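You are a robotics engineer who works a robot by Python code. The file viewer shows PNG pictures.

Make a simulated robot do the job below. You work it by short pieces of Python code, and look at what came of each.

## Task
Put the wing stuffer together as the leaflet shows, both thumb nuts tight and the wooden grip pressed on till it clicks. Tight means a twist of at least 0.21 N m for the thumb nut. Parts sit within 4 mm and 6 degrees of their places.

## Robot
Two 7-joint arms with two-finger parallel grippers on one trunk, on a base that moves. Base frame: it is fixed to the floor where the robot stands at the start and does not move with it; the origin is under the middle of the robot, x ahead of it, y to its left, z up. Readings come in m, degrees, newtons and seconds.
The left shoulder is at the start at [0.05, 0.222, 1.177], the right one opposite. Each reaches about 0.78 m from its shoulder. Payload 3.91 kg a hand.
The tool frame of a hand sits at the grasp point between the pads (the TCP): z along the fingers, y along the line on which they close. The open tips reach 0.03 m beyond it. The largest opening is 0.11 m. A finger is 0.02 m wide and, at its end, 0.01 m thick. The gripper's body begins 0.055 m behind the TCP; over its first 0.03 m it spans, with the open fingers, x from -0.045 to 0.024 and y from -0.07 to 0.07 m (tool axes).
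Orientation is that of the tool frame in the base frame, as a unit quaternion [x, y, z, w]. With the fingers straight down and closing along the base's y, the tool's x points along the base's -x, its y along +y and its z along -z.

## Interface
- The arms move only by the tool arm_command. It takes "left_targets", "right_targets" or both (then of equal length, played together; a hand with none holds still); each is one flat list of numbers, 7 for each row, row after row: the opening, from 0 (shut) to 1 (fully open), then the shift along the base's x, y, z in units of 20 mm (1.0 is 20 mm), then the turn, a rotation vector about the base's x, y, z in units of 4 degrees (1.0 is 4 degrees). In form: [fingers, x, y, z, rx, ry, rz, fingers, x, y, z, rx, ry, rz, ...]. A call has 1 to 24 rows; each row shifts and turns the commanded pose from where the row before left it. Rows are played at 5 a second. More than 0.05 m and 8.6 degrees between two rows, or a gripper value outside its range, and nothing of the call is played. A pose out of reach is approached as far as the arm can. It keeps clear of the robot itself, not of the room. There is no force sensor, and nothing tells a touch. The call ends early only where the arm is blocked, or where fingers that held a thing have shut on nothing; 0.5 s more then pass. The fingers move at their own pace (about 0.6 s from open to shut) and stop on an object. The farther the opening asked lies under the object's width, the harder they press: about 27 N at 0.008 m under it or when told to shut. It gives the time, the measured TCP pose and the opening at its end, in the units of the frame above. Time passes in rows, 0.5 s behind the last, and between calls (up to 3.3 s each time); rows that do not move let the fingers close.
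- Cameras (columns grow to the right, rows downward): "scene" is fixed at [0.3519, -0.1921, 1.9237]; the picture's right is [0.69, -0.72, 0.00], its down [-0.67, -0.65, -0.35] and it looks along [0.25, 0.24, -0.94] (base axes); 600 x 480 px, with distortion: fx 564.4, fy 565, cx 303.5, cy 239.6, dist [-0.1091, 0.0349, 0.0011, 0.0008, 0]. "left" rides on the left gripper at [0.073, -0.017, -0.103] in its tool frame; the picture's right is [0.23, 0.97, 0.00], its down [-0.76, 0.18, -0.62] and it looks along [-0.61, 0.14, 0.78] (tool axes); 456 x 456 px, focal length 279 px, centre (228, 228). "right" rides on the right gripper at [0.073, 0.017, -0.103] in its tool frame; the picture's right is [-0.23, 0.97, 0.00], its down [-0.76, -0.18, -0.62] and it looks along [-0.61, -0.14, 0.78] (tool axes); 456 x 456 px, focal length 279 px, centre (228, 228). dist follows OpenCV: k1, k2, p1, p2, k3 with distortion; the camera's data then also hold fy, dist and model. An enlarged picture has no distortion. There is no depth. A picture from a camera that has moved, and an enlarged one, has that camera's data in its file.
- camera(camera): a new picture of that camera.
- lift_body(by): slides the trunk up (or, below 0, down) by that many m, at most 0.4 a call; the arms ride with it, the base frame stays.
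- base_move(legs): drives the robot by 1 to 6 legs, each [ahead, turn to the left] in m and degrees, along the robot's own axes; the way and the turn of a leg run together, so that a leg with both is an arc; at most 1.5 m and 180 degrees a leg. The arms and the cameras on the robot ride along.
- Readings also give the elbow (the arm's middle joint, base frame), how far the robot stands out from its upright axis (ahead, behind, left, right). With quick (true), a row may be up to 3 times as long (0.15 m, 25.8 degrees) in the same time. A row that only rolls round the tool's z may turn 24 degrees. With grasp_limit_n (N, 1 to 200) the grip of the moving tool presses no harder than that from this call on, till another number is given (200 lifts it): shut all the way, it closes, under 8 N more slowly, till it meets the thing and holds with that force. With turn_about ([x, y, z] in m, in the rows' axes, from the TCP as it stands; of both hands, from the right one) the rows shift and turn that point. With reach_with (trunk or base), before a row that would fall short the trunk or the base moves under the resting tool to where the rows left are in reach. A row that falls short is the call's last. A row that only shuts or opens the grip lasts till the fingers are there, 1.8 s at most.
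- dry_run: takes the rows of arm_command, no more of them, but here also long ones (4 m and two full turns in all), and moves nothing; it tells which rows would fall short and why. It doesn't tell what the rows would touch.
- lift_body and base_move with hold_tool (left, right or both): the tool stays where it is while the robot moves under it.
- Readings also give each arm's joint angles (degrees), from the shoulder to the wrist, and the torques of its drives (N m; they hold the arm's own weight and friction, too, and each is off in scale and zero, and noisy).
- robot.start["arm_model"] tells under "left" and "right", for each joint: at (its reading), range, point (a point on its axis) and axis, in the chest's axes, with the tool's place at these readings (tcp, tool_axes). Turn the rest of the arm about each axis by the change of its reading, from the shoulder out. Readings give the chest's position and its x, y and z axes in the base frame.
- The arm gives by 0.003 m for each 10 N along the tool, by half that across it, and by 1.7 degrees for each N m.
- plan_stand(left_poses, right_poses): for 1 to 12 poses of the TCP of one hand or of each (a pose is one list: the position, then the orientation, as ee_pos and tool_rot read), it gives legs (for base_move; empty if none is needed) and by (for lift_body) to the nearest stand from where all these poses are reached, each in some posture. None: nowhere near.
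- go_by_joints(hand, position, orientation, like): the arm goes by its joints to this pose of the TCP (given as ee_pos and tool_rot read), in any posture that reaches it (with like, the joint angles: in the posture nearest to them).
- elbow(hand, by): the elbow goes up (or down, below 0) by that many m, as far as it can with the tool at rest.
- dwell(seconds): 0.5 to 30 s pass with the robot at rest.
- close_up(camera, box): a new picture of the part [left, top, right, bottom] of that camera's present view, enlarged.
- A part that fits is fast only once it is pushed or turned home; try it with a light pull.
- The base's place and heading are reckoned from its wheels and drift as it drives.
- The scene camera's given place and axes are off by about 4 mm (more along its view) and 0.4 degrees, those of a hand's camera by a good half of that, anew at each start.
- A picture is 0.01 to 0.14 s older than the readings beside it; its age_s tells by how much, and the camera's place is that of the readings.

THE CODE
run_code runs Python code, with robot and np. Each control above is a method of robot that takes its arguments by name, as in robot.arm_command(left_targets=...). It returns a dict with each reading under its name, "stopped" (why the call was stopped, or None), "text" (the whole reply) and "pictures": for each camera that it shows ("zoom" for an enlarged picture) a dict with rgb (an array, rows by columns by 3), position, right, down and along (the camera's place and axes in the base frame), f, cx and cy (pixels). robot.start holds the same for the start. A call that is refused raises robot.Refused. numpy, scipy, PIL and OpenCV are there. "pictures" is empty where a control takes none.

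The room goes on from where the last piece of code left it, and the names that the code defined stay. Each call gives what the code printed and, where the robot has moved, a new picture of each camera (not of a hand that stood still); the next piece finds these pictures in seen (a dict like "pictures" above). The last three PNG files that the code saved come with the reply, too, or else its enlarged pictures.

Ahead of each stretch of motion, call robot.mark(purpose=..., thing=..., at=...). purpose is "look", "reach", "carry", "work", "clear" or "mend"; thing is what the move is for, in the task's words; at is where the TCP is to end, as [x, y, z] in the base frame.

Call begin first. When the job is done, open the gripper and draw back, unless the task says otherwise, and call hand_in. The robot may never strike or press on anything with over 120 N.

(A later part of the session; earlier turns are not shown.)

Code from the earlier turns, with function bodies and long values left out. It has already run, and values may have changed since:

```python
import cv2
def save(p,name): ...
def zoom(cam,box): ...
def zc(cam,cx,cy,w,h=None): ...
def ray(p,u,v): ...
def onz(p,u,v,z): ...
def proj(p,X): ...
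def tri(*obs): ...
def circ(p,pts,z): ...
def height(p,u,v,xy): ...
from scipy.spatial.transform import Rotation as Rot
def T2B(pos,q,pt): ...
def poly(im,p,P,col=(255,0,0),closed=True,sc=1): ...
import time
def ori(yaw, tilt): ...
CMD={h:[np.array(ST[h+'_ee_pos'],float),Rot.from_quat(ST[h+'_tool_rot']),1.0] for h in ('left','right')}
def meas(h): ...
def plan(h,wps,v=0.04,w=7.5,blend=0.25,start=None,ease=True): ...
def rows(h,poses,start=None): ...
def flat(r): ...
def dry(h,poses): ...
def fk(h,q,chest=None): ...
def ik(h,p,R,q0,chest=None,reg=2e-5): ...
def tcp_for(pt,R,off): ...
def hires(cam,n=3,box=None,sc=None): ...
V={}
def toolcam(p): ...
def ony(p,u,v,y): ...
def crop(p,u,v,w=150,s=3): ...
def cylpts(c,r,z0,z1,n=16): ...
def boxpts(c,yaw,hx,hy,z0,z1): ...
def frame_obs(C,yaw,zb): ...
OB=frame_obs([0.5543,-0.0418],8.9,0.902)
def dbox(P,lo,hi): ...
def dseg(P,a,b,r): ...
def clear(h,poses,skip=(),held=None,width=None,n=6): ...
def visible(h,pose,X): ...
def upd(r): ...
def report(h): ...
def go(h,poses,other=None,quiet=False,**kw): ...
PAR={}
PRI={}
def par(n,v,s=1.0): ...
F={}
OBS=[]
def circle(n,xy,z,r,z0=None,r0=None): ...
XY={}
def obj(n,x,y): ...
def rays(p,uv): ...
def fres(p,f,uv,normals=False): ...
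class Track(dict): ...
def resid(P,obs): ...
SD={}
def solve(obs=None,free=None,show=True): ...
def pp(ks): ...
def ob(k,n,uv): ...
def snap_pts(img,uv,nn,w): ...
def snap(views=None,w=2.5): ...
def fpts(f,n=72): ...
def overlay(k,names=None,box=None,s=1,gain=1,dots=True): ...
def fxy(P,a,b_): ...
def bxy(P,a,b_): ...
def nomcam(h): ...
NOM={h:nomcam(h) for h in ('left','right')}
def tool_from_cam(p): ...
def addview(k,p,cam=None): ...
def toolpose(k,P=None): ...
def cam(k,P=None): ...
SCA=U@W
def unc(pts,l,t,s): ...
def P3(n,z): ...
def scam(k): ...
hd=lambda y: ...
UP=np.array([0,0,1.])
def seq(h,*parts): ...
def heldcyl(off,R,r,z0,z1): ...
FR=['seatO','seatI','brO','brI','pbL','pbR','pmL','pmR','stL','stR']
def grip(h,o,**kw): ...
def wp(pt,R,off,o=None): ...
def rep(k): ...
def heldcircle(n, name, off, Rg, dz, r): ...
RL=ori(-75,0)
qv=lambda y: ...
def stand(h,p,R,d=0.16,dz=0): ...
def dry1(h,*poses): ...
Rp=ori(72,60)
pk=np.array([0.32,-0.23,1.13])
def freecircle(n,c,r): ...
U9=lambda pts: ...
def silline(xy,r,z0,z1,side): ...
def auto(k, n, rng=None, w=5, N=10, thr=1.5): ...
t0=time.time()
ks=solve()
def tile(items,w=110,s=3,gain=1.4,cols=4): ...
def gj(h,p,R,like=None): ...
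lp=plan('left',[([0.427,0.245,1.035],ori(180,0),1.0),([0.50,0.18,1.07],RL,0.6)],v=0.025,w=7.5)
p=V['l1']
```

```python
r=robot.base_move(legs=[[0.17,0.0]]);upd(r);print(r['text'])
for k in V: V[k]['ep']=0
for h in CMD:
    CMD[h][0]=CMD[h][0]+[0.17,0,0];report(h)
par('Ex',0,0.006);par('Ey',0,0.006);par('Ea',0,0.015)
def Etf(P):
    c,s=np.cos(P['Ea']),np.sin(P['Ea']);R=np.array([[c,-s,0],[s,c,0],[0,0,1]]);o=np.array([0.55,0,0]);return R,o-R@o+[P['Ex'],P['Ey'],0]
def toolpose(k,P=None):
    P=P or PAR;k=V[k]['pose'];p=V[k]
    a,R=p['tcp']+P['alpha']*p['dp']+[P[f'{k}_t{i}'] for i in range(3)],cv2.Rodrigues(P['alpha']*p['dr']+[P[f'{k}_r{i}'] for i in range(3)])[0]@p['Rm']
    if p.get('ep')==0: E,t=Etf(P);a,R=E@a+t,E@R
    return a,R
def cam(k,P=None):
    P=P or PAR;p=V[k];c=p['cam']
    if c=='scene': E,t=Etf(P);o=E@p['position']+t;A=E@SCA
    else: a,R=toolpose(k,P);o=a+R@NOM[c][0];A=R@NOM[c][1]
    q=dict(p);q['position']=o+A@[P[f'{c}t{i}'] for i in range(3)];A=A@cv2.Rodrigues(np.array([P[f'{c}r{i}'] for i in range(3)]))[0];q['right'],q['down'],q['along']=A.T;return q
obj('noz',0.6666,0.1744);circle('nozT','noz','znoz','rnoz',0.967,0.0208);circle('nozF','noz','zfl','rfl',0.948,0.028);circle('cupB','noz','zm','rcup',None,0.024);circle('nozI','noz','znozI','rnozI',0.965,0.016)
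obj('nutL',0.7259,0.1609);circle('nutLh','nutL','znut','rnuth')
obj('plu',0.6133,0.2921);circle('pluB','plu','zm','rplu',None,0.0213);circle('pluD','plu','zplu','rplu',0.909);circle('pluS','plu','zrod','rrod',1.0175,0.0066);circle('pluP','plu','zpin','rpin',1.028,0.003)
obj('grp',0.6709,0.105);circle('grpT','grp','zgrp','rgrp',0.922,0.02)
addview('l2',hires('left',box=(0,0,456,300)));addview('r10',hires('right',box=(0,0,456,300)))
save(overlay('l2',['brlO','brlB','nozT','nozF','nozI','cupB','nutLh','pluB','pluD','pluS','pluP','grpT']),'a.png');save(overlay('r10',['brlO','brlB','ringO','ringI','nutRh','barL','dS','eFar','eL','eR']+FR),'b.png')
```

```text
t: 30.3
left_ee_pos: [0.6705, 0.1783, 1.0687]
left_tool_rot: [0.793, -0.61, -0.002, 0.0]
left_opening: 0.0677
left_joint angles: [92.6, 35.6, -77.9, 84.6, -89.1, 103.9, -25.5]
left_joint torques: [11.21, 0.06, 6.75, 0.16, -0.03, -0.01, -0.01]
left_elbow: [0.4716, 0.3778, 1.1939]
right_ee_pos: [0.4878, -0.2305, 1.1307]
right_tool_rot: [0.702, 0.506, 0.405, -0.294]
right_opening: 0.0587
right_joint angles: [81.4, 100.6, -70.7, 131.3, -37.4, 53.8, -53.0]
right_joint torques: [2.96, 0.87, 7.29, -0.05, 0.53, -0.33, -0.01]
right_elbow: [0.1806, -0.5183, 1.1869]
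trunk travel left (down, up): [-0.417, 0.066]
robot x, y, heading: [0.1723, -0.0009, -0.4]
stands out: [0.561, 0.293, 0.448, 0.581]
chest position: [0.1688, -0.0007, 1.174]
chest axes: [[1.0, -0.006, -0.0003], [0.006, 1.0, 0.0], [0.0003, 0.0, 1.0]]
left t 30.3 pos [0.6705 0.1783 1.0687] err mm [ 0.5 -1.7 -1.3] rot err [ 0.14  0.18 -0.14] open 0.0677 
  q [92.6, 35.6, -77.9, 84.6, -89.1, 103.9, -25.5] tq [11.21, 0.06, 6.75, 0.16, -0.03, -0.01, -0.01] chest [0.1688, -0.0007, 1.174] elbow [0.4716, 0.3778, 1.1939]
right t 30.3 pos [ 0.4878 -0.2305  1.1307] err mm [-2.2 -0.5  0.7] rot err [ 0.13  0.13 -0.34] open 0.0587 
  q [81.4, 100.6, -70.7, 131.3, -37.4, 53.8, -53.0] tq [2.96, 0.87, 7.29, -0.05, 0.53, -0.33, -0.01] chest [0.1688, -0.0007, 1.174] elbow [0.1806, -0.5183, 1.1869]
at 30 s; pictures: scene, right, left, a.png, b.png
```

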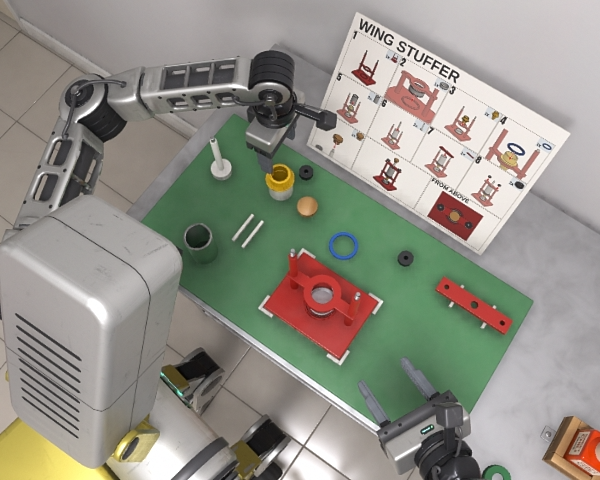

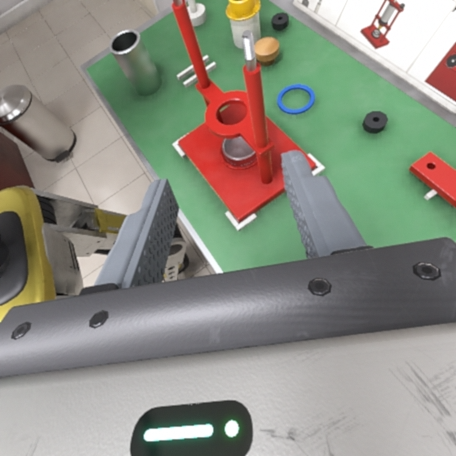

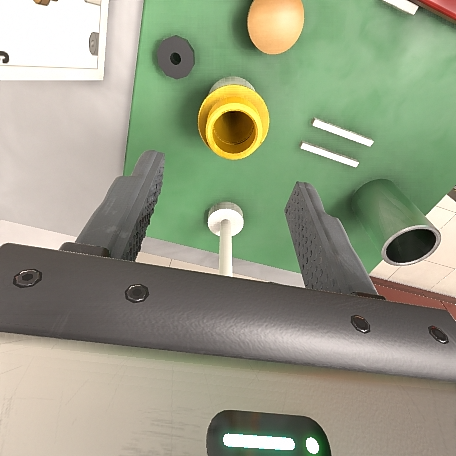

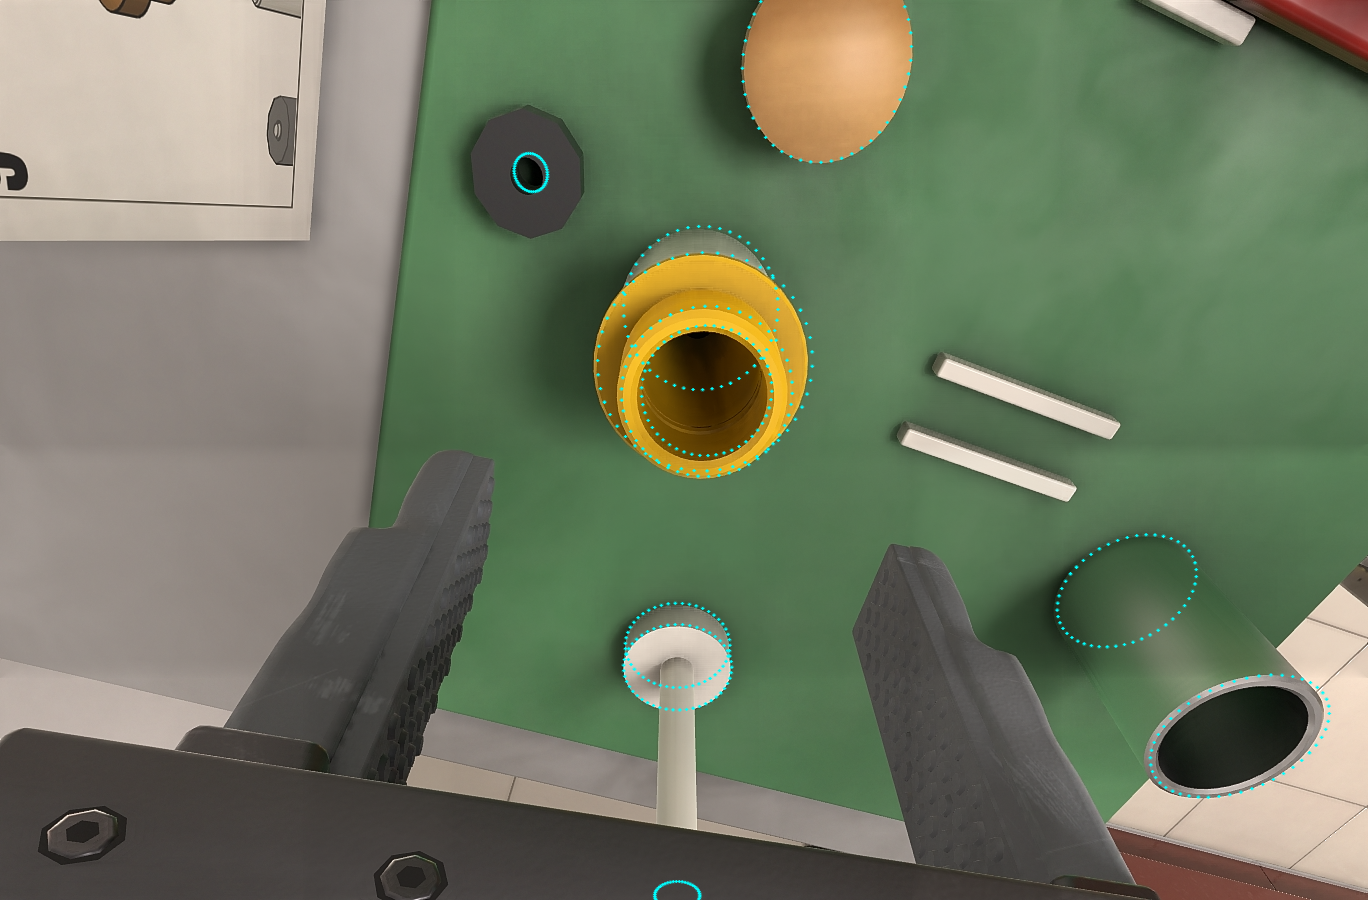

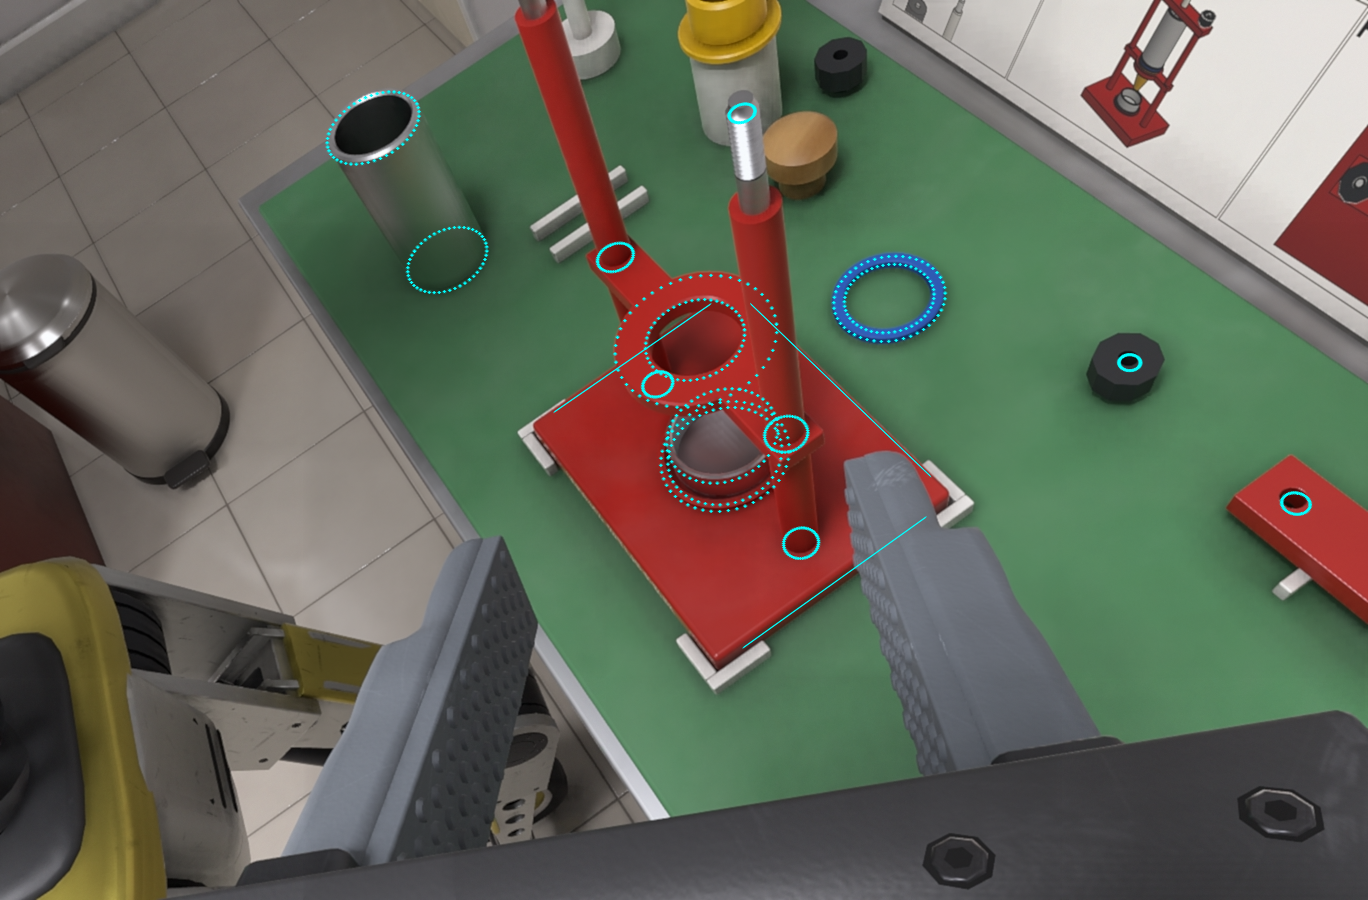

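```python
def addzoom(k,h,cx,cy,w,pose):
    z=zc(h,cx,cy,w);z['pose']=pose;addview(k,z,h)
addzoom('r10a','right',250,50,76,'r10');addzoom('r10b','right',190,38,76,'r10')
ob('l2','nozF',[(594,365),(808,360),(700,254),(630,283),(775,283)]);ob('l2','nozI',[(704,331),(660,348),(748,347),(701,461),(655,443),(749,440)]);ob('l2','nutLh',[(511,174),(546,174),(528,154),(528,194)])
ob('Za','nozI',[(220,128),(185,141),(256,142),(220,217),(186,206),(256,204)]);ob('Za','nozF',[(136,200),(309,200),(150,157),(293,155)]);ob('Za','nutLh',[(366,158),(378,147),(391,158),(378,171)])
ob('Zb','pluB',[(243,328),(303,362),(345,346)]);ob('Zb','pluD',[(235,290),(320,236),(298,342),(255,330),(345,324)]);ob('l2','pluD',[(678,626),(622,668),(732,670),(645,703)]);ob('l1','pluD',[(156,445),(250,526),(215,405),(285,470)]);ob('l1','pluB',[(225,390),(306,462),(280,412)])
ob('l1','brlO',[(672,495),(879,487),(780,395),(770,585)]);ob('l2','brlO',[(1144,760),(1324,712),(1210,796),(1265,675)]);auto('l1','brlB',[(-60,60)],4);auto('l2','brlB',[(-60,60)],4)
ob('Za','grpT',[(324,365),(386,308),(448,365),(386,422)]);auto('l2','grpT',[(60,300)],4)
auto('r10','nutRh',None,3);auto('r10','barL',None,4);auto('r10','brlO',None,3);auto('r10','pbR',[(-60,60)],3);auto('r10','pmL',[(-60,60)],3);auto('r10','ringO',[(110,250)],3);auto('r10','ringOb',[(-60,60)],3);auto('r10','eFar',[(0.25,0.65)],3);auto('r10','eL',[(0.05,0.3)],3)
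for s_ in 'LR':
    for sd in (1,-1): auto('r10',f'sil{s_}{sd}',[(0.85,0.97)],4,5)
t0=time.time();ks=solve();print(time.time()-t0);pp([k for k in ks if not(k[0] in 'rl' and k[1].isdigit())]);rep('l2');rep('r10')
save(overlay('r10a',['stR','ptR','nozF','nozT','cupB','grpT'],s=2),'a.png');save(overlay('r10b',['stL','ptL','pluD','pluB'],s=2),'b.png')
```

```text
rms [('Ze', 'dishO', 1.9), ('r1', 'dishO', 1.3), ('Zfr2', 'brI', 2.6), ('Zfr2', 'brO', 3.7), ('r1', 'brI', 4.1), ('r1', 'brO', 3.3), ('Zfr2', 'seatO', 2.0), ('l0', 'brlB', 1.3), ('r2', 'ringOb', 1.3), ('r2', 'ringI', 1.3), ('r3', 'dish2O', 2.2), ('r3', 'eL', 1.2), ('r3', 'ringOb', 1.4), ('r3', 'ringI', 2.2), ('r4', 'dish2O', 1.8), ('r4', 'eFar', 2.2), ('r6', 'brI', 4.8), ('r6', 'eR', 2.0), ('r6', 'pmR', 4.9), ('r7', 'pmR', 3.8), ('r7', 'brO', 3.3), ('r9', 'eL', 2.2), ('r9', 'brI', 2.8), ('r3', 'pbR', 1.7), ('Zfr2', 'silR1', 1.4), ('Zfr1', 'silL1', 3.7), ('Zfr1', 'silL-1', 1.5), ('r1', 'pmR', 1.6), ('Zfr2', 'pmR', 3.7), ('r6', 'pmL', 3.2), ('Zfr1', 'pmL', 3.3), ('Zb', 'pluD', 1.3), ('l1', 'pluD', 2.2), ('r10', 'silR-1', 4.9)]
15.460861682891846
Cx=548.5(0.5)  Cy=-44.9(0.5)  Ea=-0.2(1.4)  Ex=0.2(0.5)  Ey=1.7(0.5)  alpha=551.7(125.2)  barx=742.8(0.6)  bary=-253.2(0.7)  brlx=471.0(0.5)  brly=189.8(0.5)  byaw=152.0(2.4)  dS_0=549.5(0.5)  dS_1=-45.5(0.5)  dS_2=928.0(0.6)  dS_a=-15.8(11.5)  dS_b=-21.2(9.4)  dish2x=617.9(0.5)  dish2y=-156.4(0.6)  dishx=670.5(0.5)  dishy=-162.7(0.6)  grpx=670.0(0.5)  grpy=105.4(0.5)  hdish0=15.1(0.5)  hdish1=0.1(0.2)  hdish2=-30.4(0.7)  hdisha=5.4(9.9)  hdishb=-13.8(12.4)  hx=64.9(0.1)  hy=84.8(0.1)  leftr0=-2.6(1.2)  leftr1=1.8(1.1)  leftr2=3.1(0.8)  leftt0=-0.8(0.1)  leftt1=-0.9(0.3)  leftt2=1.7(0.5)  nozx=666.7(0.5)  nozy=176.0(0.5)  nutLx=725.9(0.5)  nutLy=162.1(0.6)  nutRx=725.1(0.5)  nutRy=-100.8(0.6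)  plux=613.3(0.6)  pluy=292.9(0.6)  ps=60.2(0.1)  rbarC=7.5(0.1)  rbarH=5.0(0.1)  rbrI=19.7(0.1)  rbrO=32.2(0.1)  rbrl=25.8(0.1)  rdish=25.8(0.1)  rfl=28.1(0.1)  rgrp=20.2(0.1)  rightr0=0.5(0.9)  rightr1=2.4(0.7)  rightr2=1.3(0.7)  rightt0=0.2(0.1)  rightt1=0.4(0.3)  rightt2=0.8(0.5)  ringx=664.8(0.5)  ringy=3.7(0.5)  rnozI=16.0(0.1)  rnuth=4.4(0.1)  rplu=21.1(0.1)  rpost=7.8(0.0)  rringI=22.3(0.2)  rringO=27.7(0.1)  rseatI=27.3(0.2)  rseatO=30.8(0.2)  rst=3.0(0.1)  scener0=1.0(1.0)  scener1=0.7(0.6)  scener2=3.8(0.8)  scenet0=-0.7(0.7)  scenet1=6.5(1.1)  scenet2=-4.8(1.3)  scx=23.0(0.2)  scy1=25.4(0.1)  scy2=46.2(0.2)  scz=-64.9(0.5)  tipx=9.7(0.1)  tipy=1.0(0.1)  tipz=29.0(0.5)  yaw=154.3(1.4)  zb=909.5(0.5)  zbar=912.1(0.7)  zbr=988.5(0.5)  zbrb=977.3(1.0)  zbrl=978.0(0.5)  zdish=911.8(0.6)  ze=908.3(0.5)  zfl=946.5(1.0)  zgrp=919.8(0.8)  zm=894.7(0.5)  znozI=966.1(0.7)  znut=910.6(0.6)  zplu=909.8(0.7)  zring=899.0(0.5)  zseat=912.7(0.6)  zst=1108.4(0.8)
l2 true-cmd [ 0.7 -1.5 -1.3] true-read [ 0.2  0.2 -0. ] true-cam [-0.4  0.4 -0.1]
r10 true-cmd [-2.  -1.2 -0.5] true-read [ 0.2 -0.7 -1.2] true-cam [0. 0. 1.]
at 30 s; pictures: a.png, b.png
```

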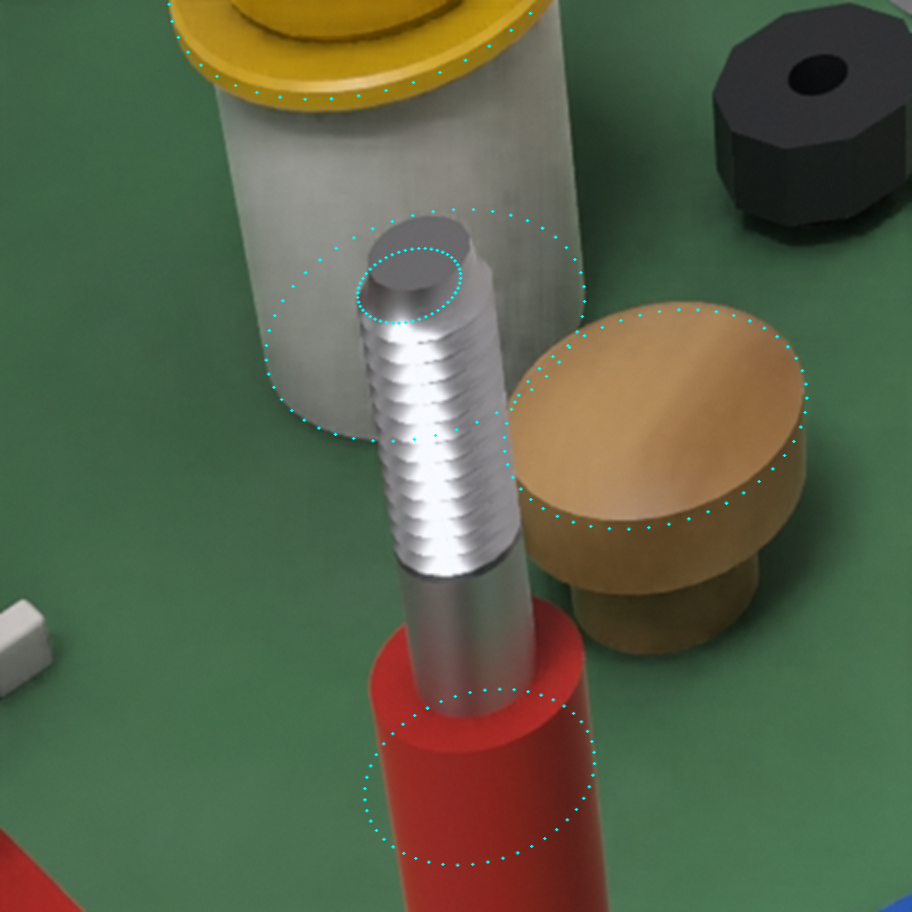

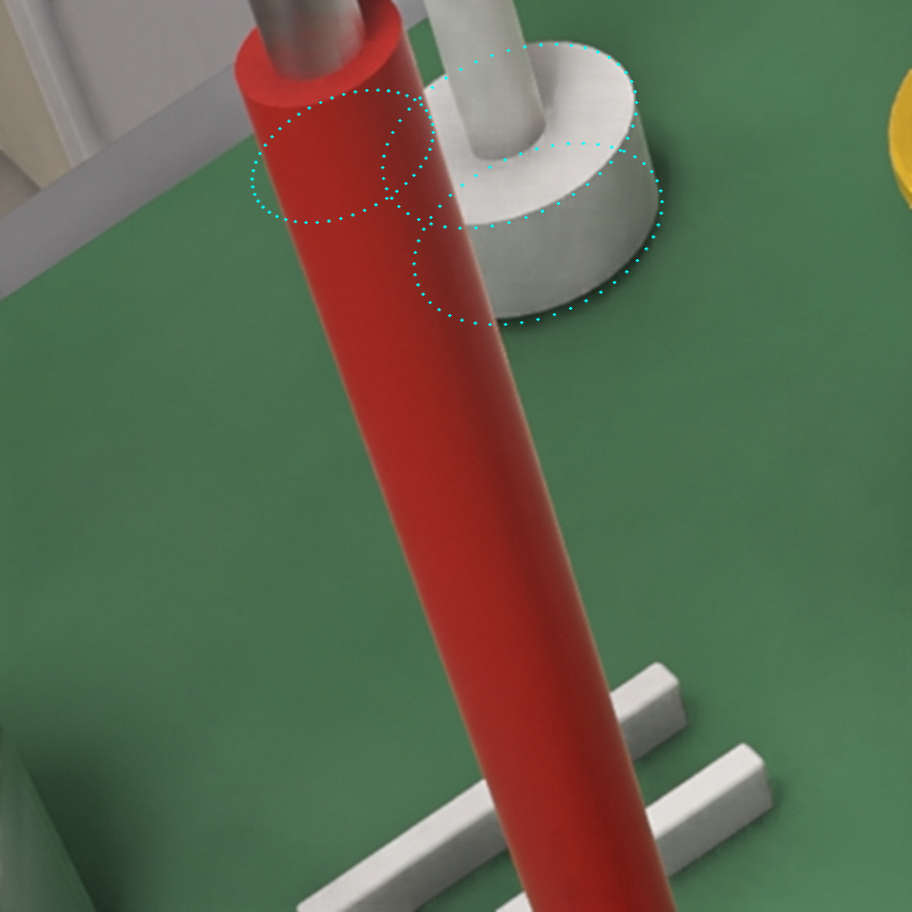

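```python
U2=lambda pts:unc(pts,0,0,2)
ob('r10a','stR',U2([(368,260),(470,243),(428,215),(412,290)]));ob('r10a','ptR',U2([(370,690),(584,655),(460,752),(545,722),(400,738)]));ob('r10b','ptL',U2([(236,70),(290,108),(360,85),(401,20)]))
circle('brO','C','zbrO','rbrO',0.989);circle('brI','C','zbrI','rbrI',0.989)
OBS[:]=[o for o in OBS if (o[0],o[1]) not in [('r10','silR-1'),('Zfr1','silL1'),('r1','brI'),('r6','brI'),('Zfr2','brO'),('r1','brO'),('Zfr2','brI'),('Zfr2','brIb')]]
ks=solve();pp(['Cx','Cy','yaw','ps','rpost','zb','zbr','zbrO','zbrI','rbrI','rbrO','zpt','zst','zm','nozx','nozy','zfl','alpha'])
def refresh_frame():
    OB.update(frame_obs(XY['C'](PAR),np.degrees(PAR['yaw']),0.910))
refresh_frame()
OB['barrel']=cylpts(XY['brl'](PAR),0.026,0.895,0.979,32);OB['plunger']=np.vstack([cylpts(XY['plu'](PAR),0.0215,0.895,0.91),cylpts(XY['plu'](PAR),0.007,0.9,1.03)])
OB['nozzle']=np.vstack([cylpts(XY['noz'](PAR),0.021,0.948,0.968,32),cylpts(XY['noz'](PAR),0.028,0.944,0.948,32)]);OB['cup']=cylpts(XY['noz'](PAR),0.024,0.895,0.944,32)
OB['grip']=cylpts(XY['grp'](PAR),0.0205,0.895,0.925,32);OB['nutL']=cylpts(XY['nutL'](PAR),0.015,0.895,0.911);OB['nutR']=cylpts(XY['nutR'](PAR),0.015,0.895,0.911)
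for h,k in (('left','l2'),('right','r10')):
    a,R=toolpose(k);CMD[h][0]=a;CMD[h][1]=Rot.from_matrix(R)
RV=ori(-81.2,0)
gN=P3('noz',0.981)
ps=seq('left',([(gN+0.025*UP,RV,0.56)],dict(v=0.025)));ps=ps[:-1]+plan('left',[(gN+0.025*UP,RV,0.56),(gN,)],start=ps[-2],v=0.012)
print(len(ps),clear('left',ps))
robot.mark(purpose='reach',thing='yellow nozzle',at=list(map(float,gN)))
r=go('left',ps)
addview('l3',hires('left',box=(0,0,456,300)));save(overlay('l3',['brlO','brlB','nozT','nozF','nozI','cupB','nutLh','pluB','pluD','grpT']),'a.png')
```

```text
rms [('Ze', 'dishO', 1.9), ('r1', 'dishO', 1.3), ('Zfr2', 'seatO', 1.9), ('Zfr2', 'seatI', 1.2), ('l0', 'brlB', 1.6), ('r2', 'nutRh', 1.2), ('r2', 'ringOb', 1.4), ('r2', 'ringI', 1.2), ('r3', 'dish2O', 2.1), ('r3', 'eL', 1.3), ('r3', 'ringOb', 1.5), ('r3', 'ringI', 2.2), ('r4', 'dish2O', 1.8), ('r4', 'eFar', 2.2), ('r4', 'eL', 1.3), ('r6', 'eR', 2.2), ('r6', 'pmR', 1.8), ('r7', 'pmR', 3.6), ('r9', 'eL', 1.9), ('r9', 'brI', 1.4), ('r3', 'pbR', 1.6), ('Zfr2', 'silR1', 1.4), ('Zfr1', 'silL-1', 1.5), ('Zfr2', 'pmR', 3.7), ('r6', 'pmL', 4.8), ('Zfr1', 'pmL', 3.4), ('Zb', 'pluD', 1.2), ('l1', 'pluD', 2.3), ('r10', 'brlO', 1.7), ('r10', 'silR1', 2.6), ('r10a', 'stR', 2.4), ('r10a', 'ptR', 21.4), ('r10b', 'ptL', 17.3)]
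Cx=548.4(0.5)  Cy=-46.1(0.5)  yaw=154.7(1.4)  ps=60.2(0.1)  rpost=7.9(0.0)  zb=909.4(0.5)  zbr=988.8(0.5)  zbrO=987.5(0.7)  zbrI=987.9(0.5)  rbrI=19.5(0.1)  rbrO=32.6(0.4)  zpt=1074.4(0.5)  zst=1110.7(0.5)  zm=894.2(0.5)  nozx=666.7(0.5)  nozy=175.2(0.6)  zfl=945.9(1.0)  alpha=630.5(128.0)
7 [((0.0041, 6), ('nozzle', 'finger')), ((0.0098, 6), ('cup', 'finger')), ((0.0403, 6), ('nutL', 'finger')), ((0.0508, 6), ('grip', 'finger')), ((0.0609, 6), ('rests', 'finger')), ((0.068, 6), ('nozzle', 'body'))]
left t 32.3 pos [0.6652 0.1742 0.9818] err mm [-1.5 -1.   0.8] rot err [ 0.01 -0.16 -0.04] open 0.0606 
  q [83.6, 37.4, -81.4, 88.6, -95.3, 94.4, -30.2] tq [10.86, -0.4, 6.98, 0.65, -0.02, -0.05, 0.03] chest [0.1691, -0.0008, 1.174] elbow [0.4698, 0.3856, 1.1498]
at 32 s; pictures: scene, left, a.png
```

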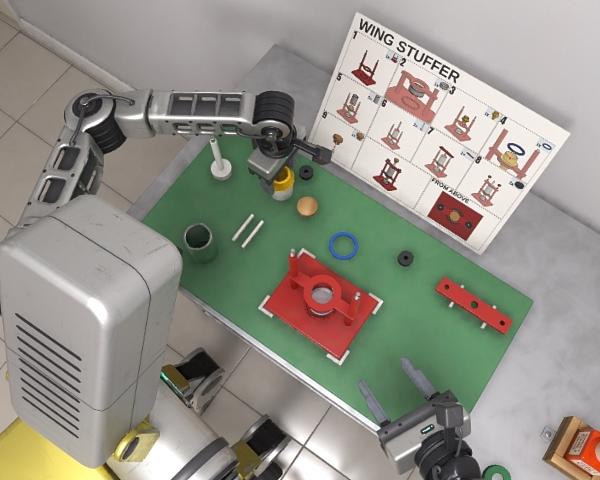

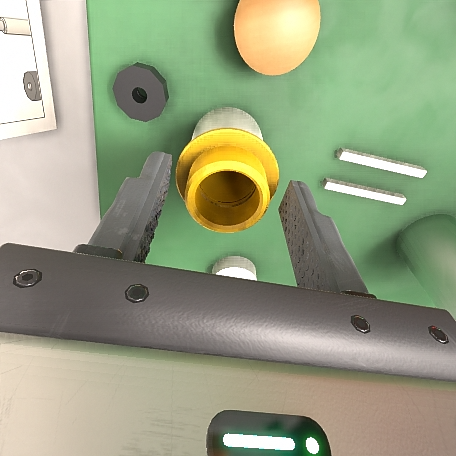

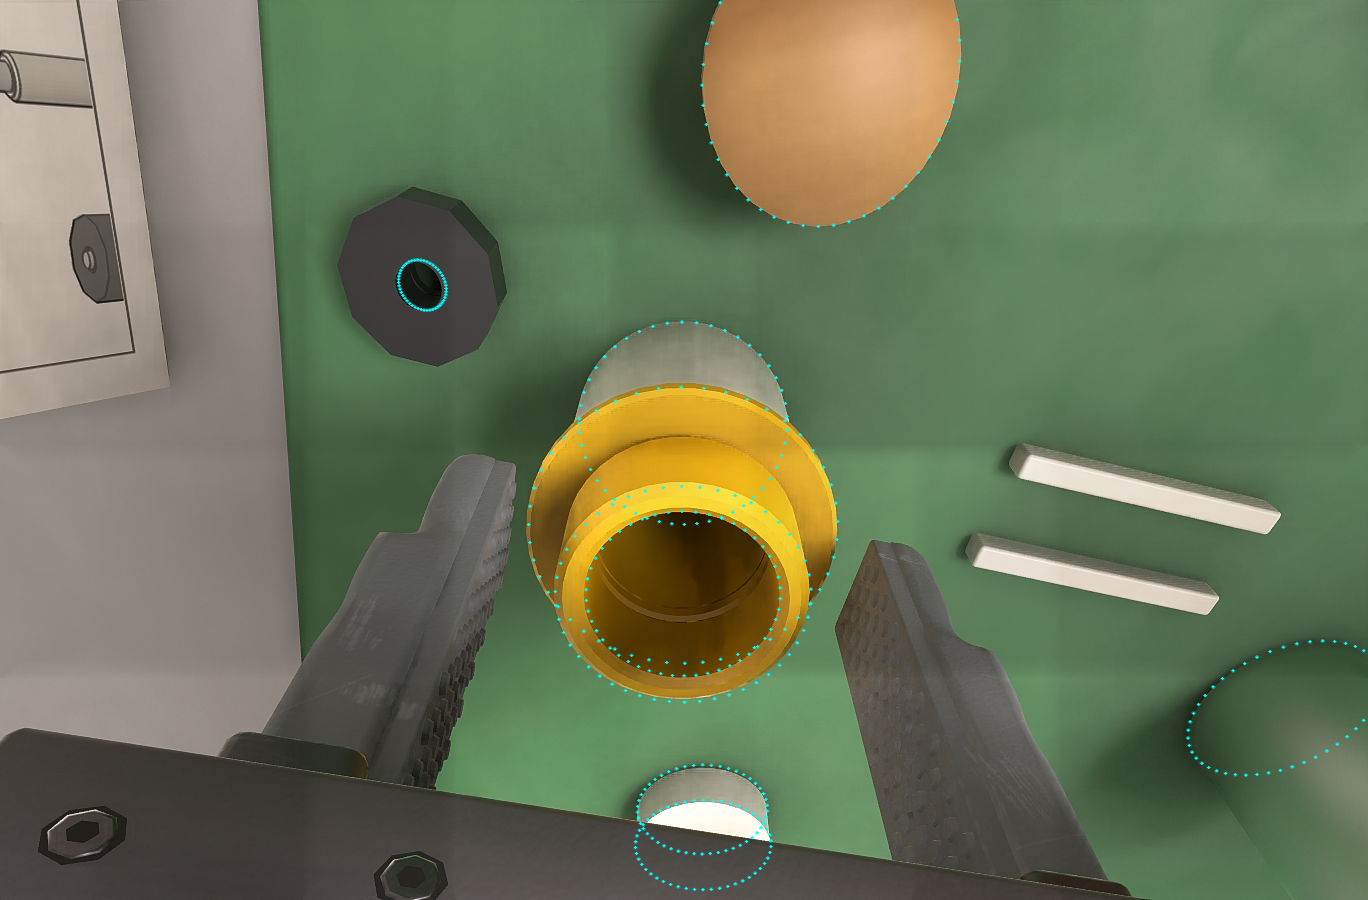

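```python
def solve(obs=None,free=None,show=True,it=12):
    obs=obs or OBS;dep={};sl=[];n=0
    for i,o in enumerate(obs):
        T=Track(PAR);r_=resid(T,[o])[0];sl.append(slice(n,n+len(r_)));n+=len(r_)
        for k in T.used: dep.setdefault(k,[]).append(i)
    ks=sorted(k for k in dep if (free is None or k in free) and PRI[k][1]>0);m=np.array([PRI[k] for k in ks])
    w0=np.concatenate([np.full(s.stop-s.start,min(1,6/(s.stop-s.start))) for s in sl])
    for t in range(it):
        r0=np.concatenate(resid(PAR,obs));x=np.array([PAR[k] for k in ks])
        if t in (0,2,6):
            J=np.zeros((n,len(ks)))
            for j,k in enumerate(ks):
                P=dict(PAR);P[k]+=1e-6
                for i,r_ in zip(dep[k],resid(P,[obs[i] for i in dep[k]])): J[sl[i],j]=(r_-r0[sl[i]])/1e-6
        w=w0/(np.sqrt(1+(r0/4)**2) if t<3 else 1+(r0/2)**2);H=J.T@(J*w[:,None])+np.diag(1/m[:,1]**2)
        x=x-np.linalg.solve(H,J.T@(w*r0)+(x-m[:,0])/m[:,1]**2);PAR.update(zip(ks,map(float,x)))
    SD.update(zip(ks,np.sqrt(np.diag(np.linalg.inv(H)))))
    if show: print('rms',[(o[0],o[1],round(float(np.sqrt((r_**2).mean())),1)) for o,r_ in zip(obs,resid(PAR,obs)) if np.sqrt((r_**2).mean())>2.3])
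    return ks
PAR['zpt']=1.082
auto('l3','nozI',None,4,12);auto('l3','nutLh',None,4);auto('l3','grpT',None,4,20);auto('l3','brlB',[(-40,60)],4);auto('l3','pluD',[(-50,50)],4)
t0=time.time();ks=solve();print(time.time()-t0);pp(['Cx','Cy','yaw','ps','rpost','zb','zbr','zbrO','zbrI','rbrI','rbrO','zpt','zst','zm','nozx','nozy','zfl','znozI','alpha']);rep('l3')
refresh_frame()
r=grip('left',0.0)
C=P3('C',0)
car=seq('left',([(gN+0.075*UP,),([0.625,0.0,1.09],),(C+[0.03,0.005,1.09],),(C+1.088*UP,)],dict(v=0.028)))
offN=np.array([0,0,0.034])
hN=lambda Q:np.minimum(heldcyl(offN,RV,0.028,-0.004,0)(Q),heldcyl(offN,RV,0.015,-0.055,0)(Q))
print(len(car),clear('left',car,skip=['nozzle'],held=hN,width=0.042));dn=plan('left',[(C+1.027*UP,)],start=car[-1],v=0.012);print(clear('left',dn,skip=['nozzle'],width=0.042));print(dry('left',car+dn))
save(zoom('left',[150,100,310,260]),'a.png')
```

```text
rms [('r4', 'eFar', 2.4), ('r7', 'pmR', 3.9), ('Zfr2', 'pmR', 3.7), ('r6', 'pmL', 5.6), ('Zfr1', 'pmL', 3.4), ('r10', 'silR1', 3.0), ('r10a', 'ptR', 4.6), ('r10b', 'ptL', 5.8)]
0.8083667755126953
Cx=549.2(0.4)  Cy=-45.2(0.4)  yaw=156.1(1.2)  ps=60.1(0.1)  rpost=7.9(0.0)  zb=909.6(0.4)  zbr=988.9(0.4)  zbrO=987.6(0.6)  zbrI=987.9(0.4)  rbrI=19.4(0.1)  rbrO=32.6(0.4)  zpt=1082.7(0.5)  zst=1109.6(0.5)  zm=894.5(0.4)  nozx=666.9(0.4)  nozy=175.7(0.4)  zfl=946.7(0.9)  znozI=966.3(0.6)  alpha=601.3(106.2)
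l3 true-cmd [-0.4 -0.4 -0.3] true-read [ 1.1  0.6 -1.1] true-cam [-0.7  0.4  0.3]
left t 33.2 pos [0.6652 0.174  0.9816] err mm [-1.5 -1.2  0.6] rot err [-0.07 -0.09  0.12] open 0.0403 
  q [83.6, 37.4, -81.4, 88.6, -95.3, 94.4, -30.1] tq [11.1, 0.14, 6.79, 0.51, 0.01, -0.05, 0.01] chest [0.1691, -0.0007, 1.174] elbow [0.4672, 0.3836, 1.1492]
14 [((-0.015, 0), ('cup', 'held')), ((0.009, 13), ('bridge', 'held')), ((0.0204, 0), ('cup', 'finger')), ((0.0241, 13), ('postL', 'held')), ((0.0241, 13), ('postR', 'held')), ((0.0285, 10), ('postL', 'finger'))]
[((0.0061, 6), ('postL', 'bump')), ((0.007, 6), ('bridge', 'finger')), ((0.0177, 6), ('postR', 'cam')), ((0.0225, 6), ('postL', 'wrist')), ((0.0225, 6), ('postR', 'wrist')), ((0.0271, 6), ('postL', 'body'))]
every row is in reach
at 33 s; pictures: scene, left, a.png
```

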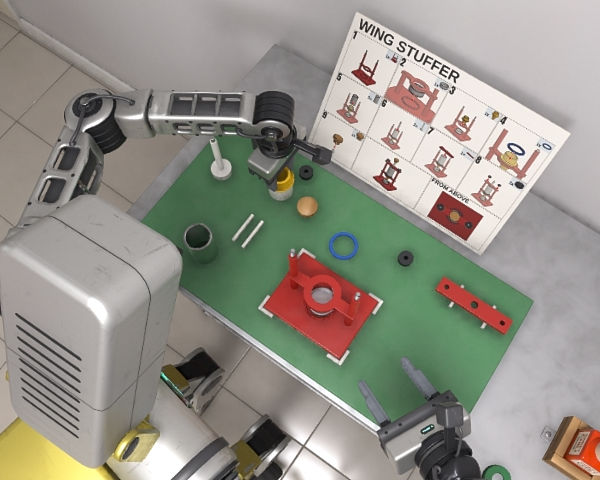

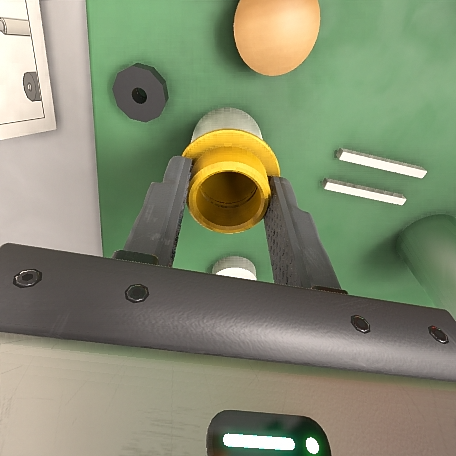

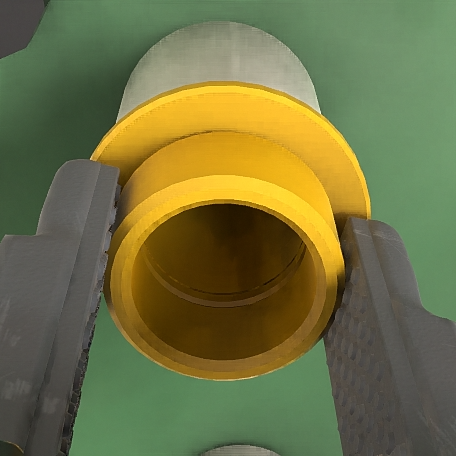

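```python
robot.mark(purpose='carry',thing='yellow nozzle',at=list(map(float,C+1.027*UP)))
r=go('left',car)
addview('l4',hires('left',box=(0,0,456,300)));addview('r11',hires('right',box=(150,0,340,200),sc=5))
heldcircle('hnozI','hnoz',[0,0,0.0145],ori(0,0),0.0,'rnozI');heldcircle('hnozF','hnoz',None,ori(0,0),lambda P:P['zfl']-P['znozI'],'rfl')
FR2=['brO','brI','pbL','pbR','pmL','pmR','stL','stR','ptL','ptR','eFar','eL','eR']
save(overlay('l4',FR2+['hnozI','hnozF','ringO']),'a.png');save(overlay('r11',FR2),'b.png')
```

```text
left t 36.5 pos [ 0.5453 -0.0447  1.0908] err mm [-3.9  0.5  2.8] rot err [-0.07 -0.09  0.12] open 0.0403 
  q [98.7, 7.0, -79.8, 92.4, -80.9, 100.6, 6.3] tq [10.31, 0.81, 6.92, -0.4, 0.04, 0.01, -0.04] chest [0.1695, -0.0, 1.174] elbow [0.5148, 0.236, 1.2199]
at 36 s; pictures: scene, left, a.png, b.png
```

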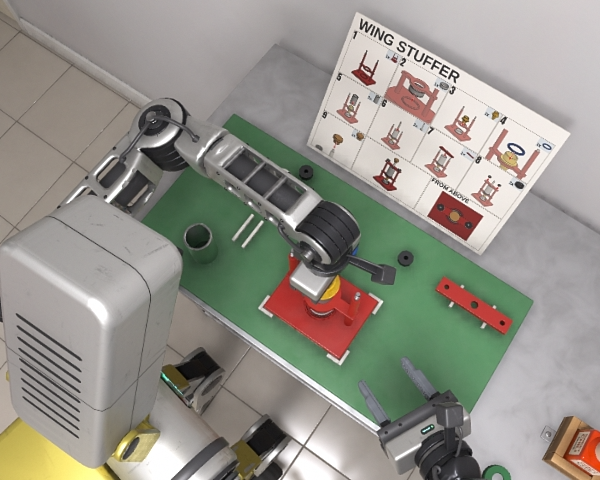

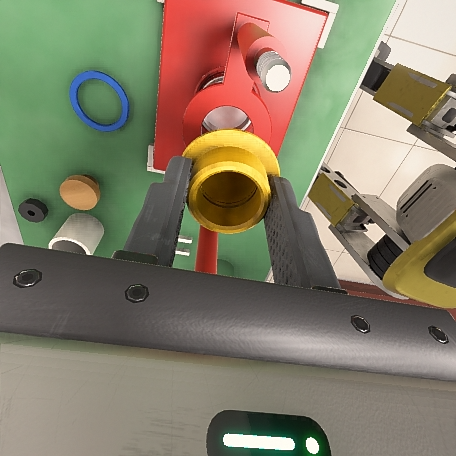

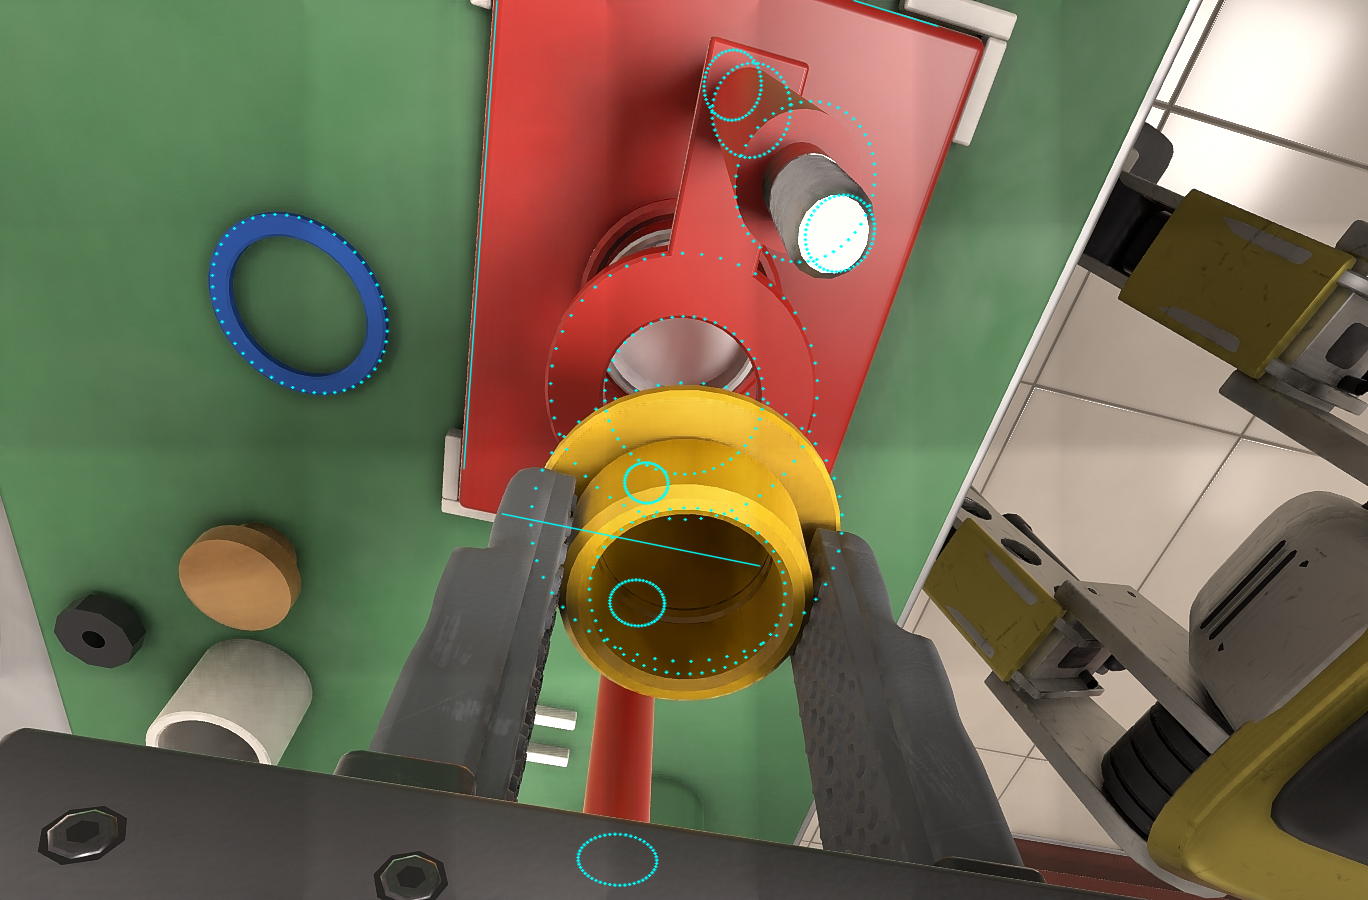

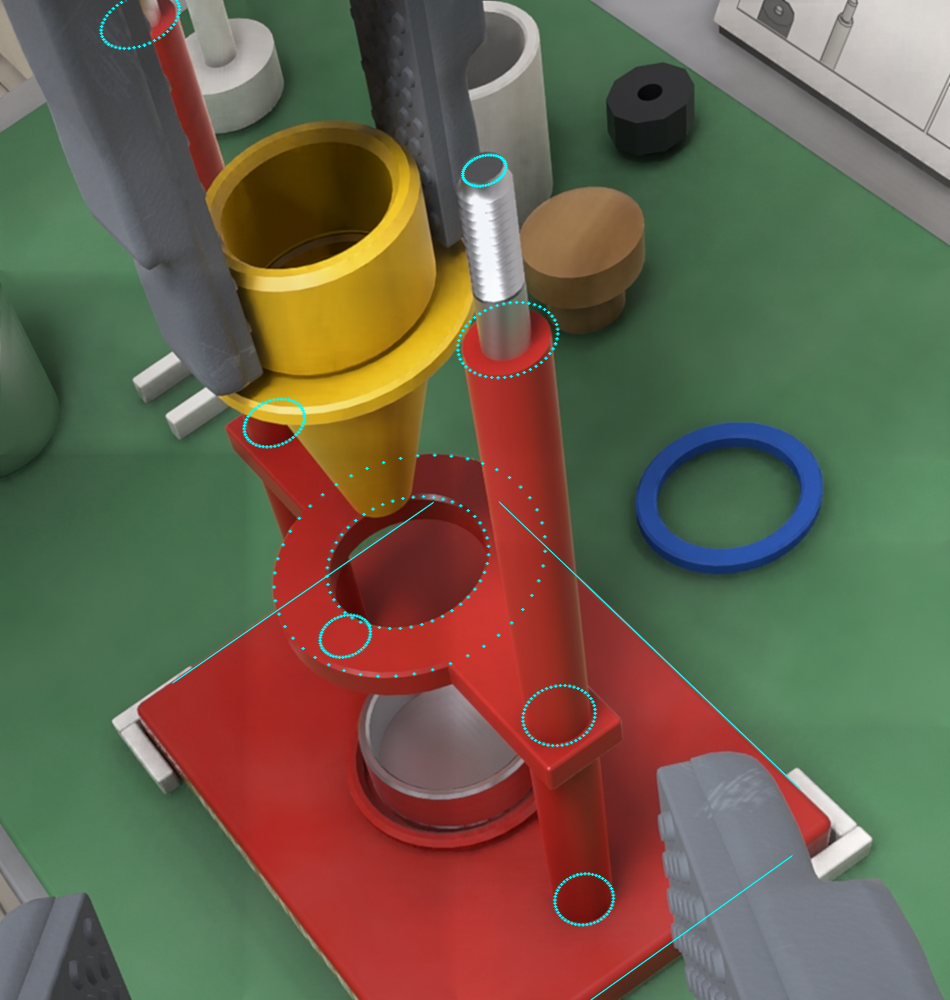

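```python
for s_ in 'LR': circle('pt'+s_,'P'+s_,'zpt','rpt',None,0.0072)
ob('l4','stR',[(798,234),(869,234),(833,195),(832,273)]);auto('l4','ringI',[(-70,70)],5);auto('l4','ringO',[(110,250)],5);auto('l4','eFar',[(0.2,0.95)],5);auto('l4','nutLh',None,4);auto('l4','brI',[(-60,60)],4)
ob('l4','hnozI',[(688,514),(590,598),(783,597),(686,679),(620,538),(755,537),(755,655),(618,655)])
for n in ('stR','nutLh'): auto('r11',n,None,3)
auto('r11','ringO',[(110,250)],4);auto('r11','ringI',[(-70,70)],4);auto('r11','pbR',[(-60,60)],4);auto('r11','eFar',[(0.05,0.55)],4);auto('r11','eL',[(0.05,0.3)],4)
snap(['l4'],2);ks=solve();pp(['Cx','Cy','yaw','ps','zbr','zpt','rpt','zst','zm','alpha','hnoz0','hnoz1','hnoz2','hnoza','hnozb']);rep('l4')
e=F['hnozI'](PAR,'l4')[1]-P3('C',0);print(e)
def slow(h,d,n,o=None,R=None):
    # smooth move by d in n rows, slowing toward the end
    p,R0,o0=CMD[h];t=np.arange(1,n+1)/n;s=1-(1-t)**3*(1+3*t)
    rv=np.zeros(3) if R is None else (R*R0.inv()).as_rotvec()
    return [(p+x*np.array(d),Rot.from_rotvec(rv*x)*R0,o0 if o is None else o) for x in s]
zN=1.026
ps=plan('left',[(CMD['left'][0]+[-0.7*e[0],-0.7*e[1],-0.02],),(np.r_[CMD['left'][0][:2]-0.7*e[:2],zN+0.014],)],v=0.009)
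r=go('left',ps)
addview('l5',hires('left',box=(0,0,456,300)));addview('r12',hires('right',box=(150,0,340,200),sc=5))
save(overlay('l5',FR2+['hnozI','hnozF','ringO']),'a.png');save(overlay('r12',FR2),'b.png')
```

```text
rms [('r7', 'pmR', 4.2), ('Zfr2', 'pmR', 3.7), ('r6', 'pmL', 5.8), ('Zfr1', 'pmL', 3.5), ('r10', 'silL1', 3.2), ('r10', 'silR1', 3.6)]
Cx=549.3(0.3)  Cy=-45.0(0.3)  yaw=155.1(1.0)  ps=60.1(0.1)  zbr=988.9(0.4)  zpt=1082.1(0.4)  rpt=7.0(0.1)  zst=1109.7(0.4)  zm=894.6(0.4)  alpha=544.1(78.8)  hnoz0=-1.2(0.4)  hnoz1=-0.2(0.2)  hnoz2=-14.7(0.7)  hnoza=2.8(9.0)  hnozb=2.4(8.8)
l4 true-cmd [-1.2  0.5  2. ] true-read [ 2.7 -0.  -0.8] true-cam [-2.7 -0.  -0.1]
[-0.0016  0.0014  1.0753]
left t 38.2 pos [ 0.5493 -0.0476  1.0398] err mm [-1.1 -1.4 -0.2] rot err [-0.07 -0.09  0.12] open 0.0403 
  q [94.1, 7.5, -83.9, 94.3, -85.6, 96.2, 6.4] tq [10.21, 0.35, 6.9, 0.1, -0.09, -0.1, 0.09] chest [0.1694, -0.0, 1.174] elbow [0.5191, 0.24, 1.1961]
at 38 s; pictures: scene, left, a.png, b.png
```

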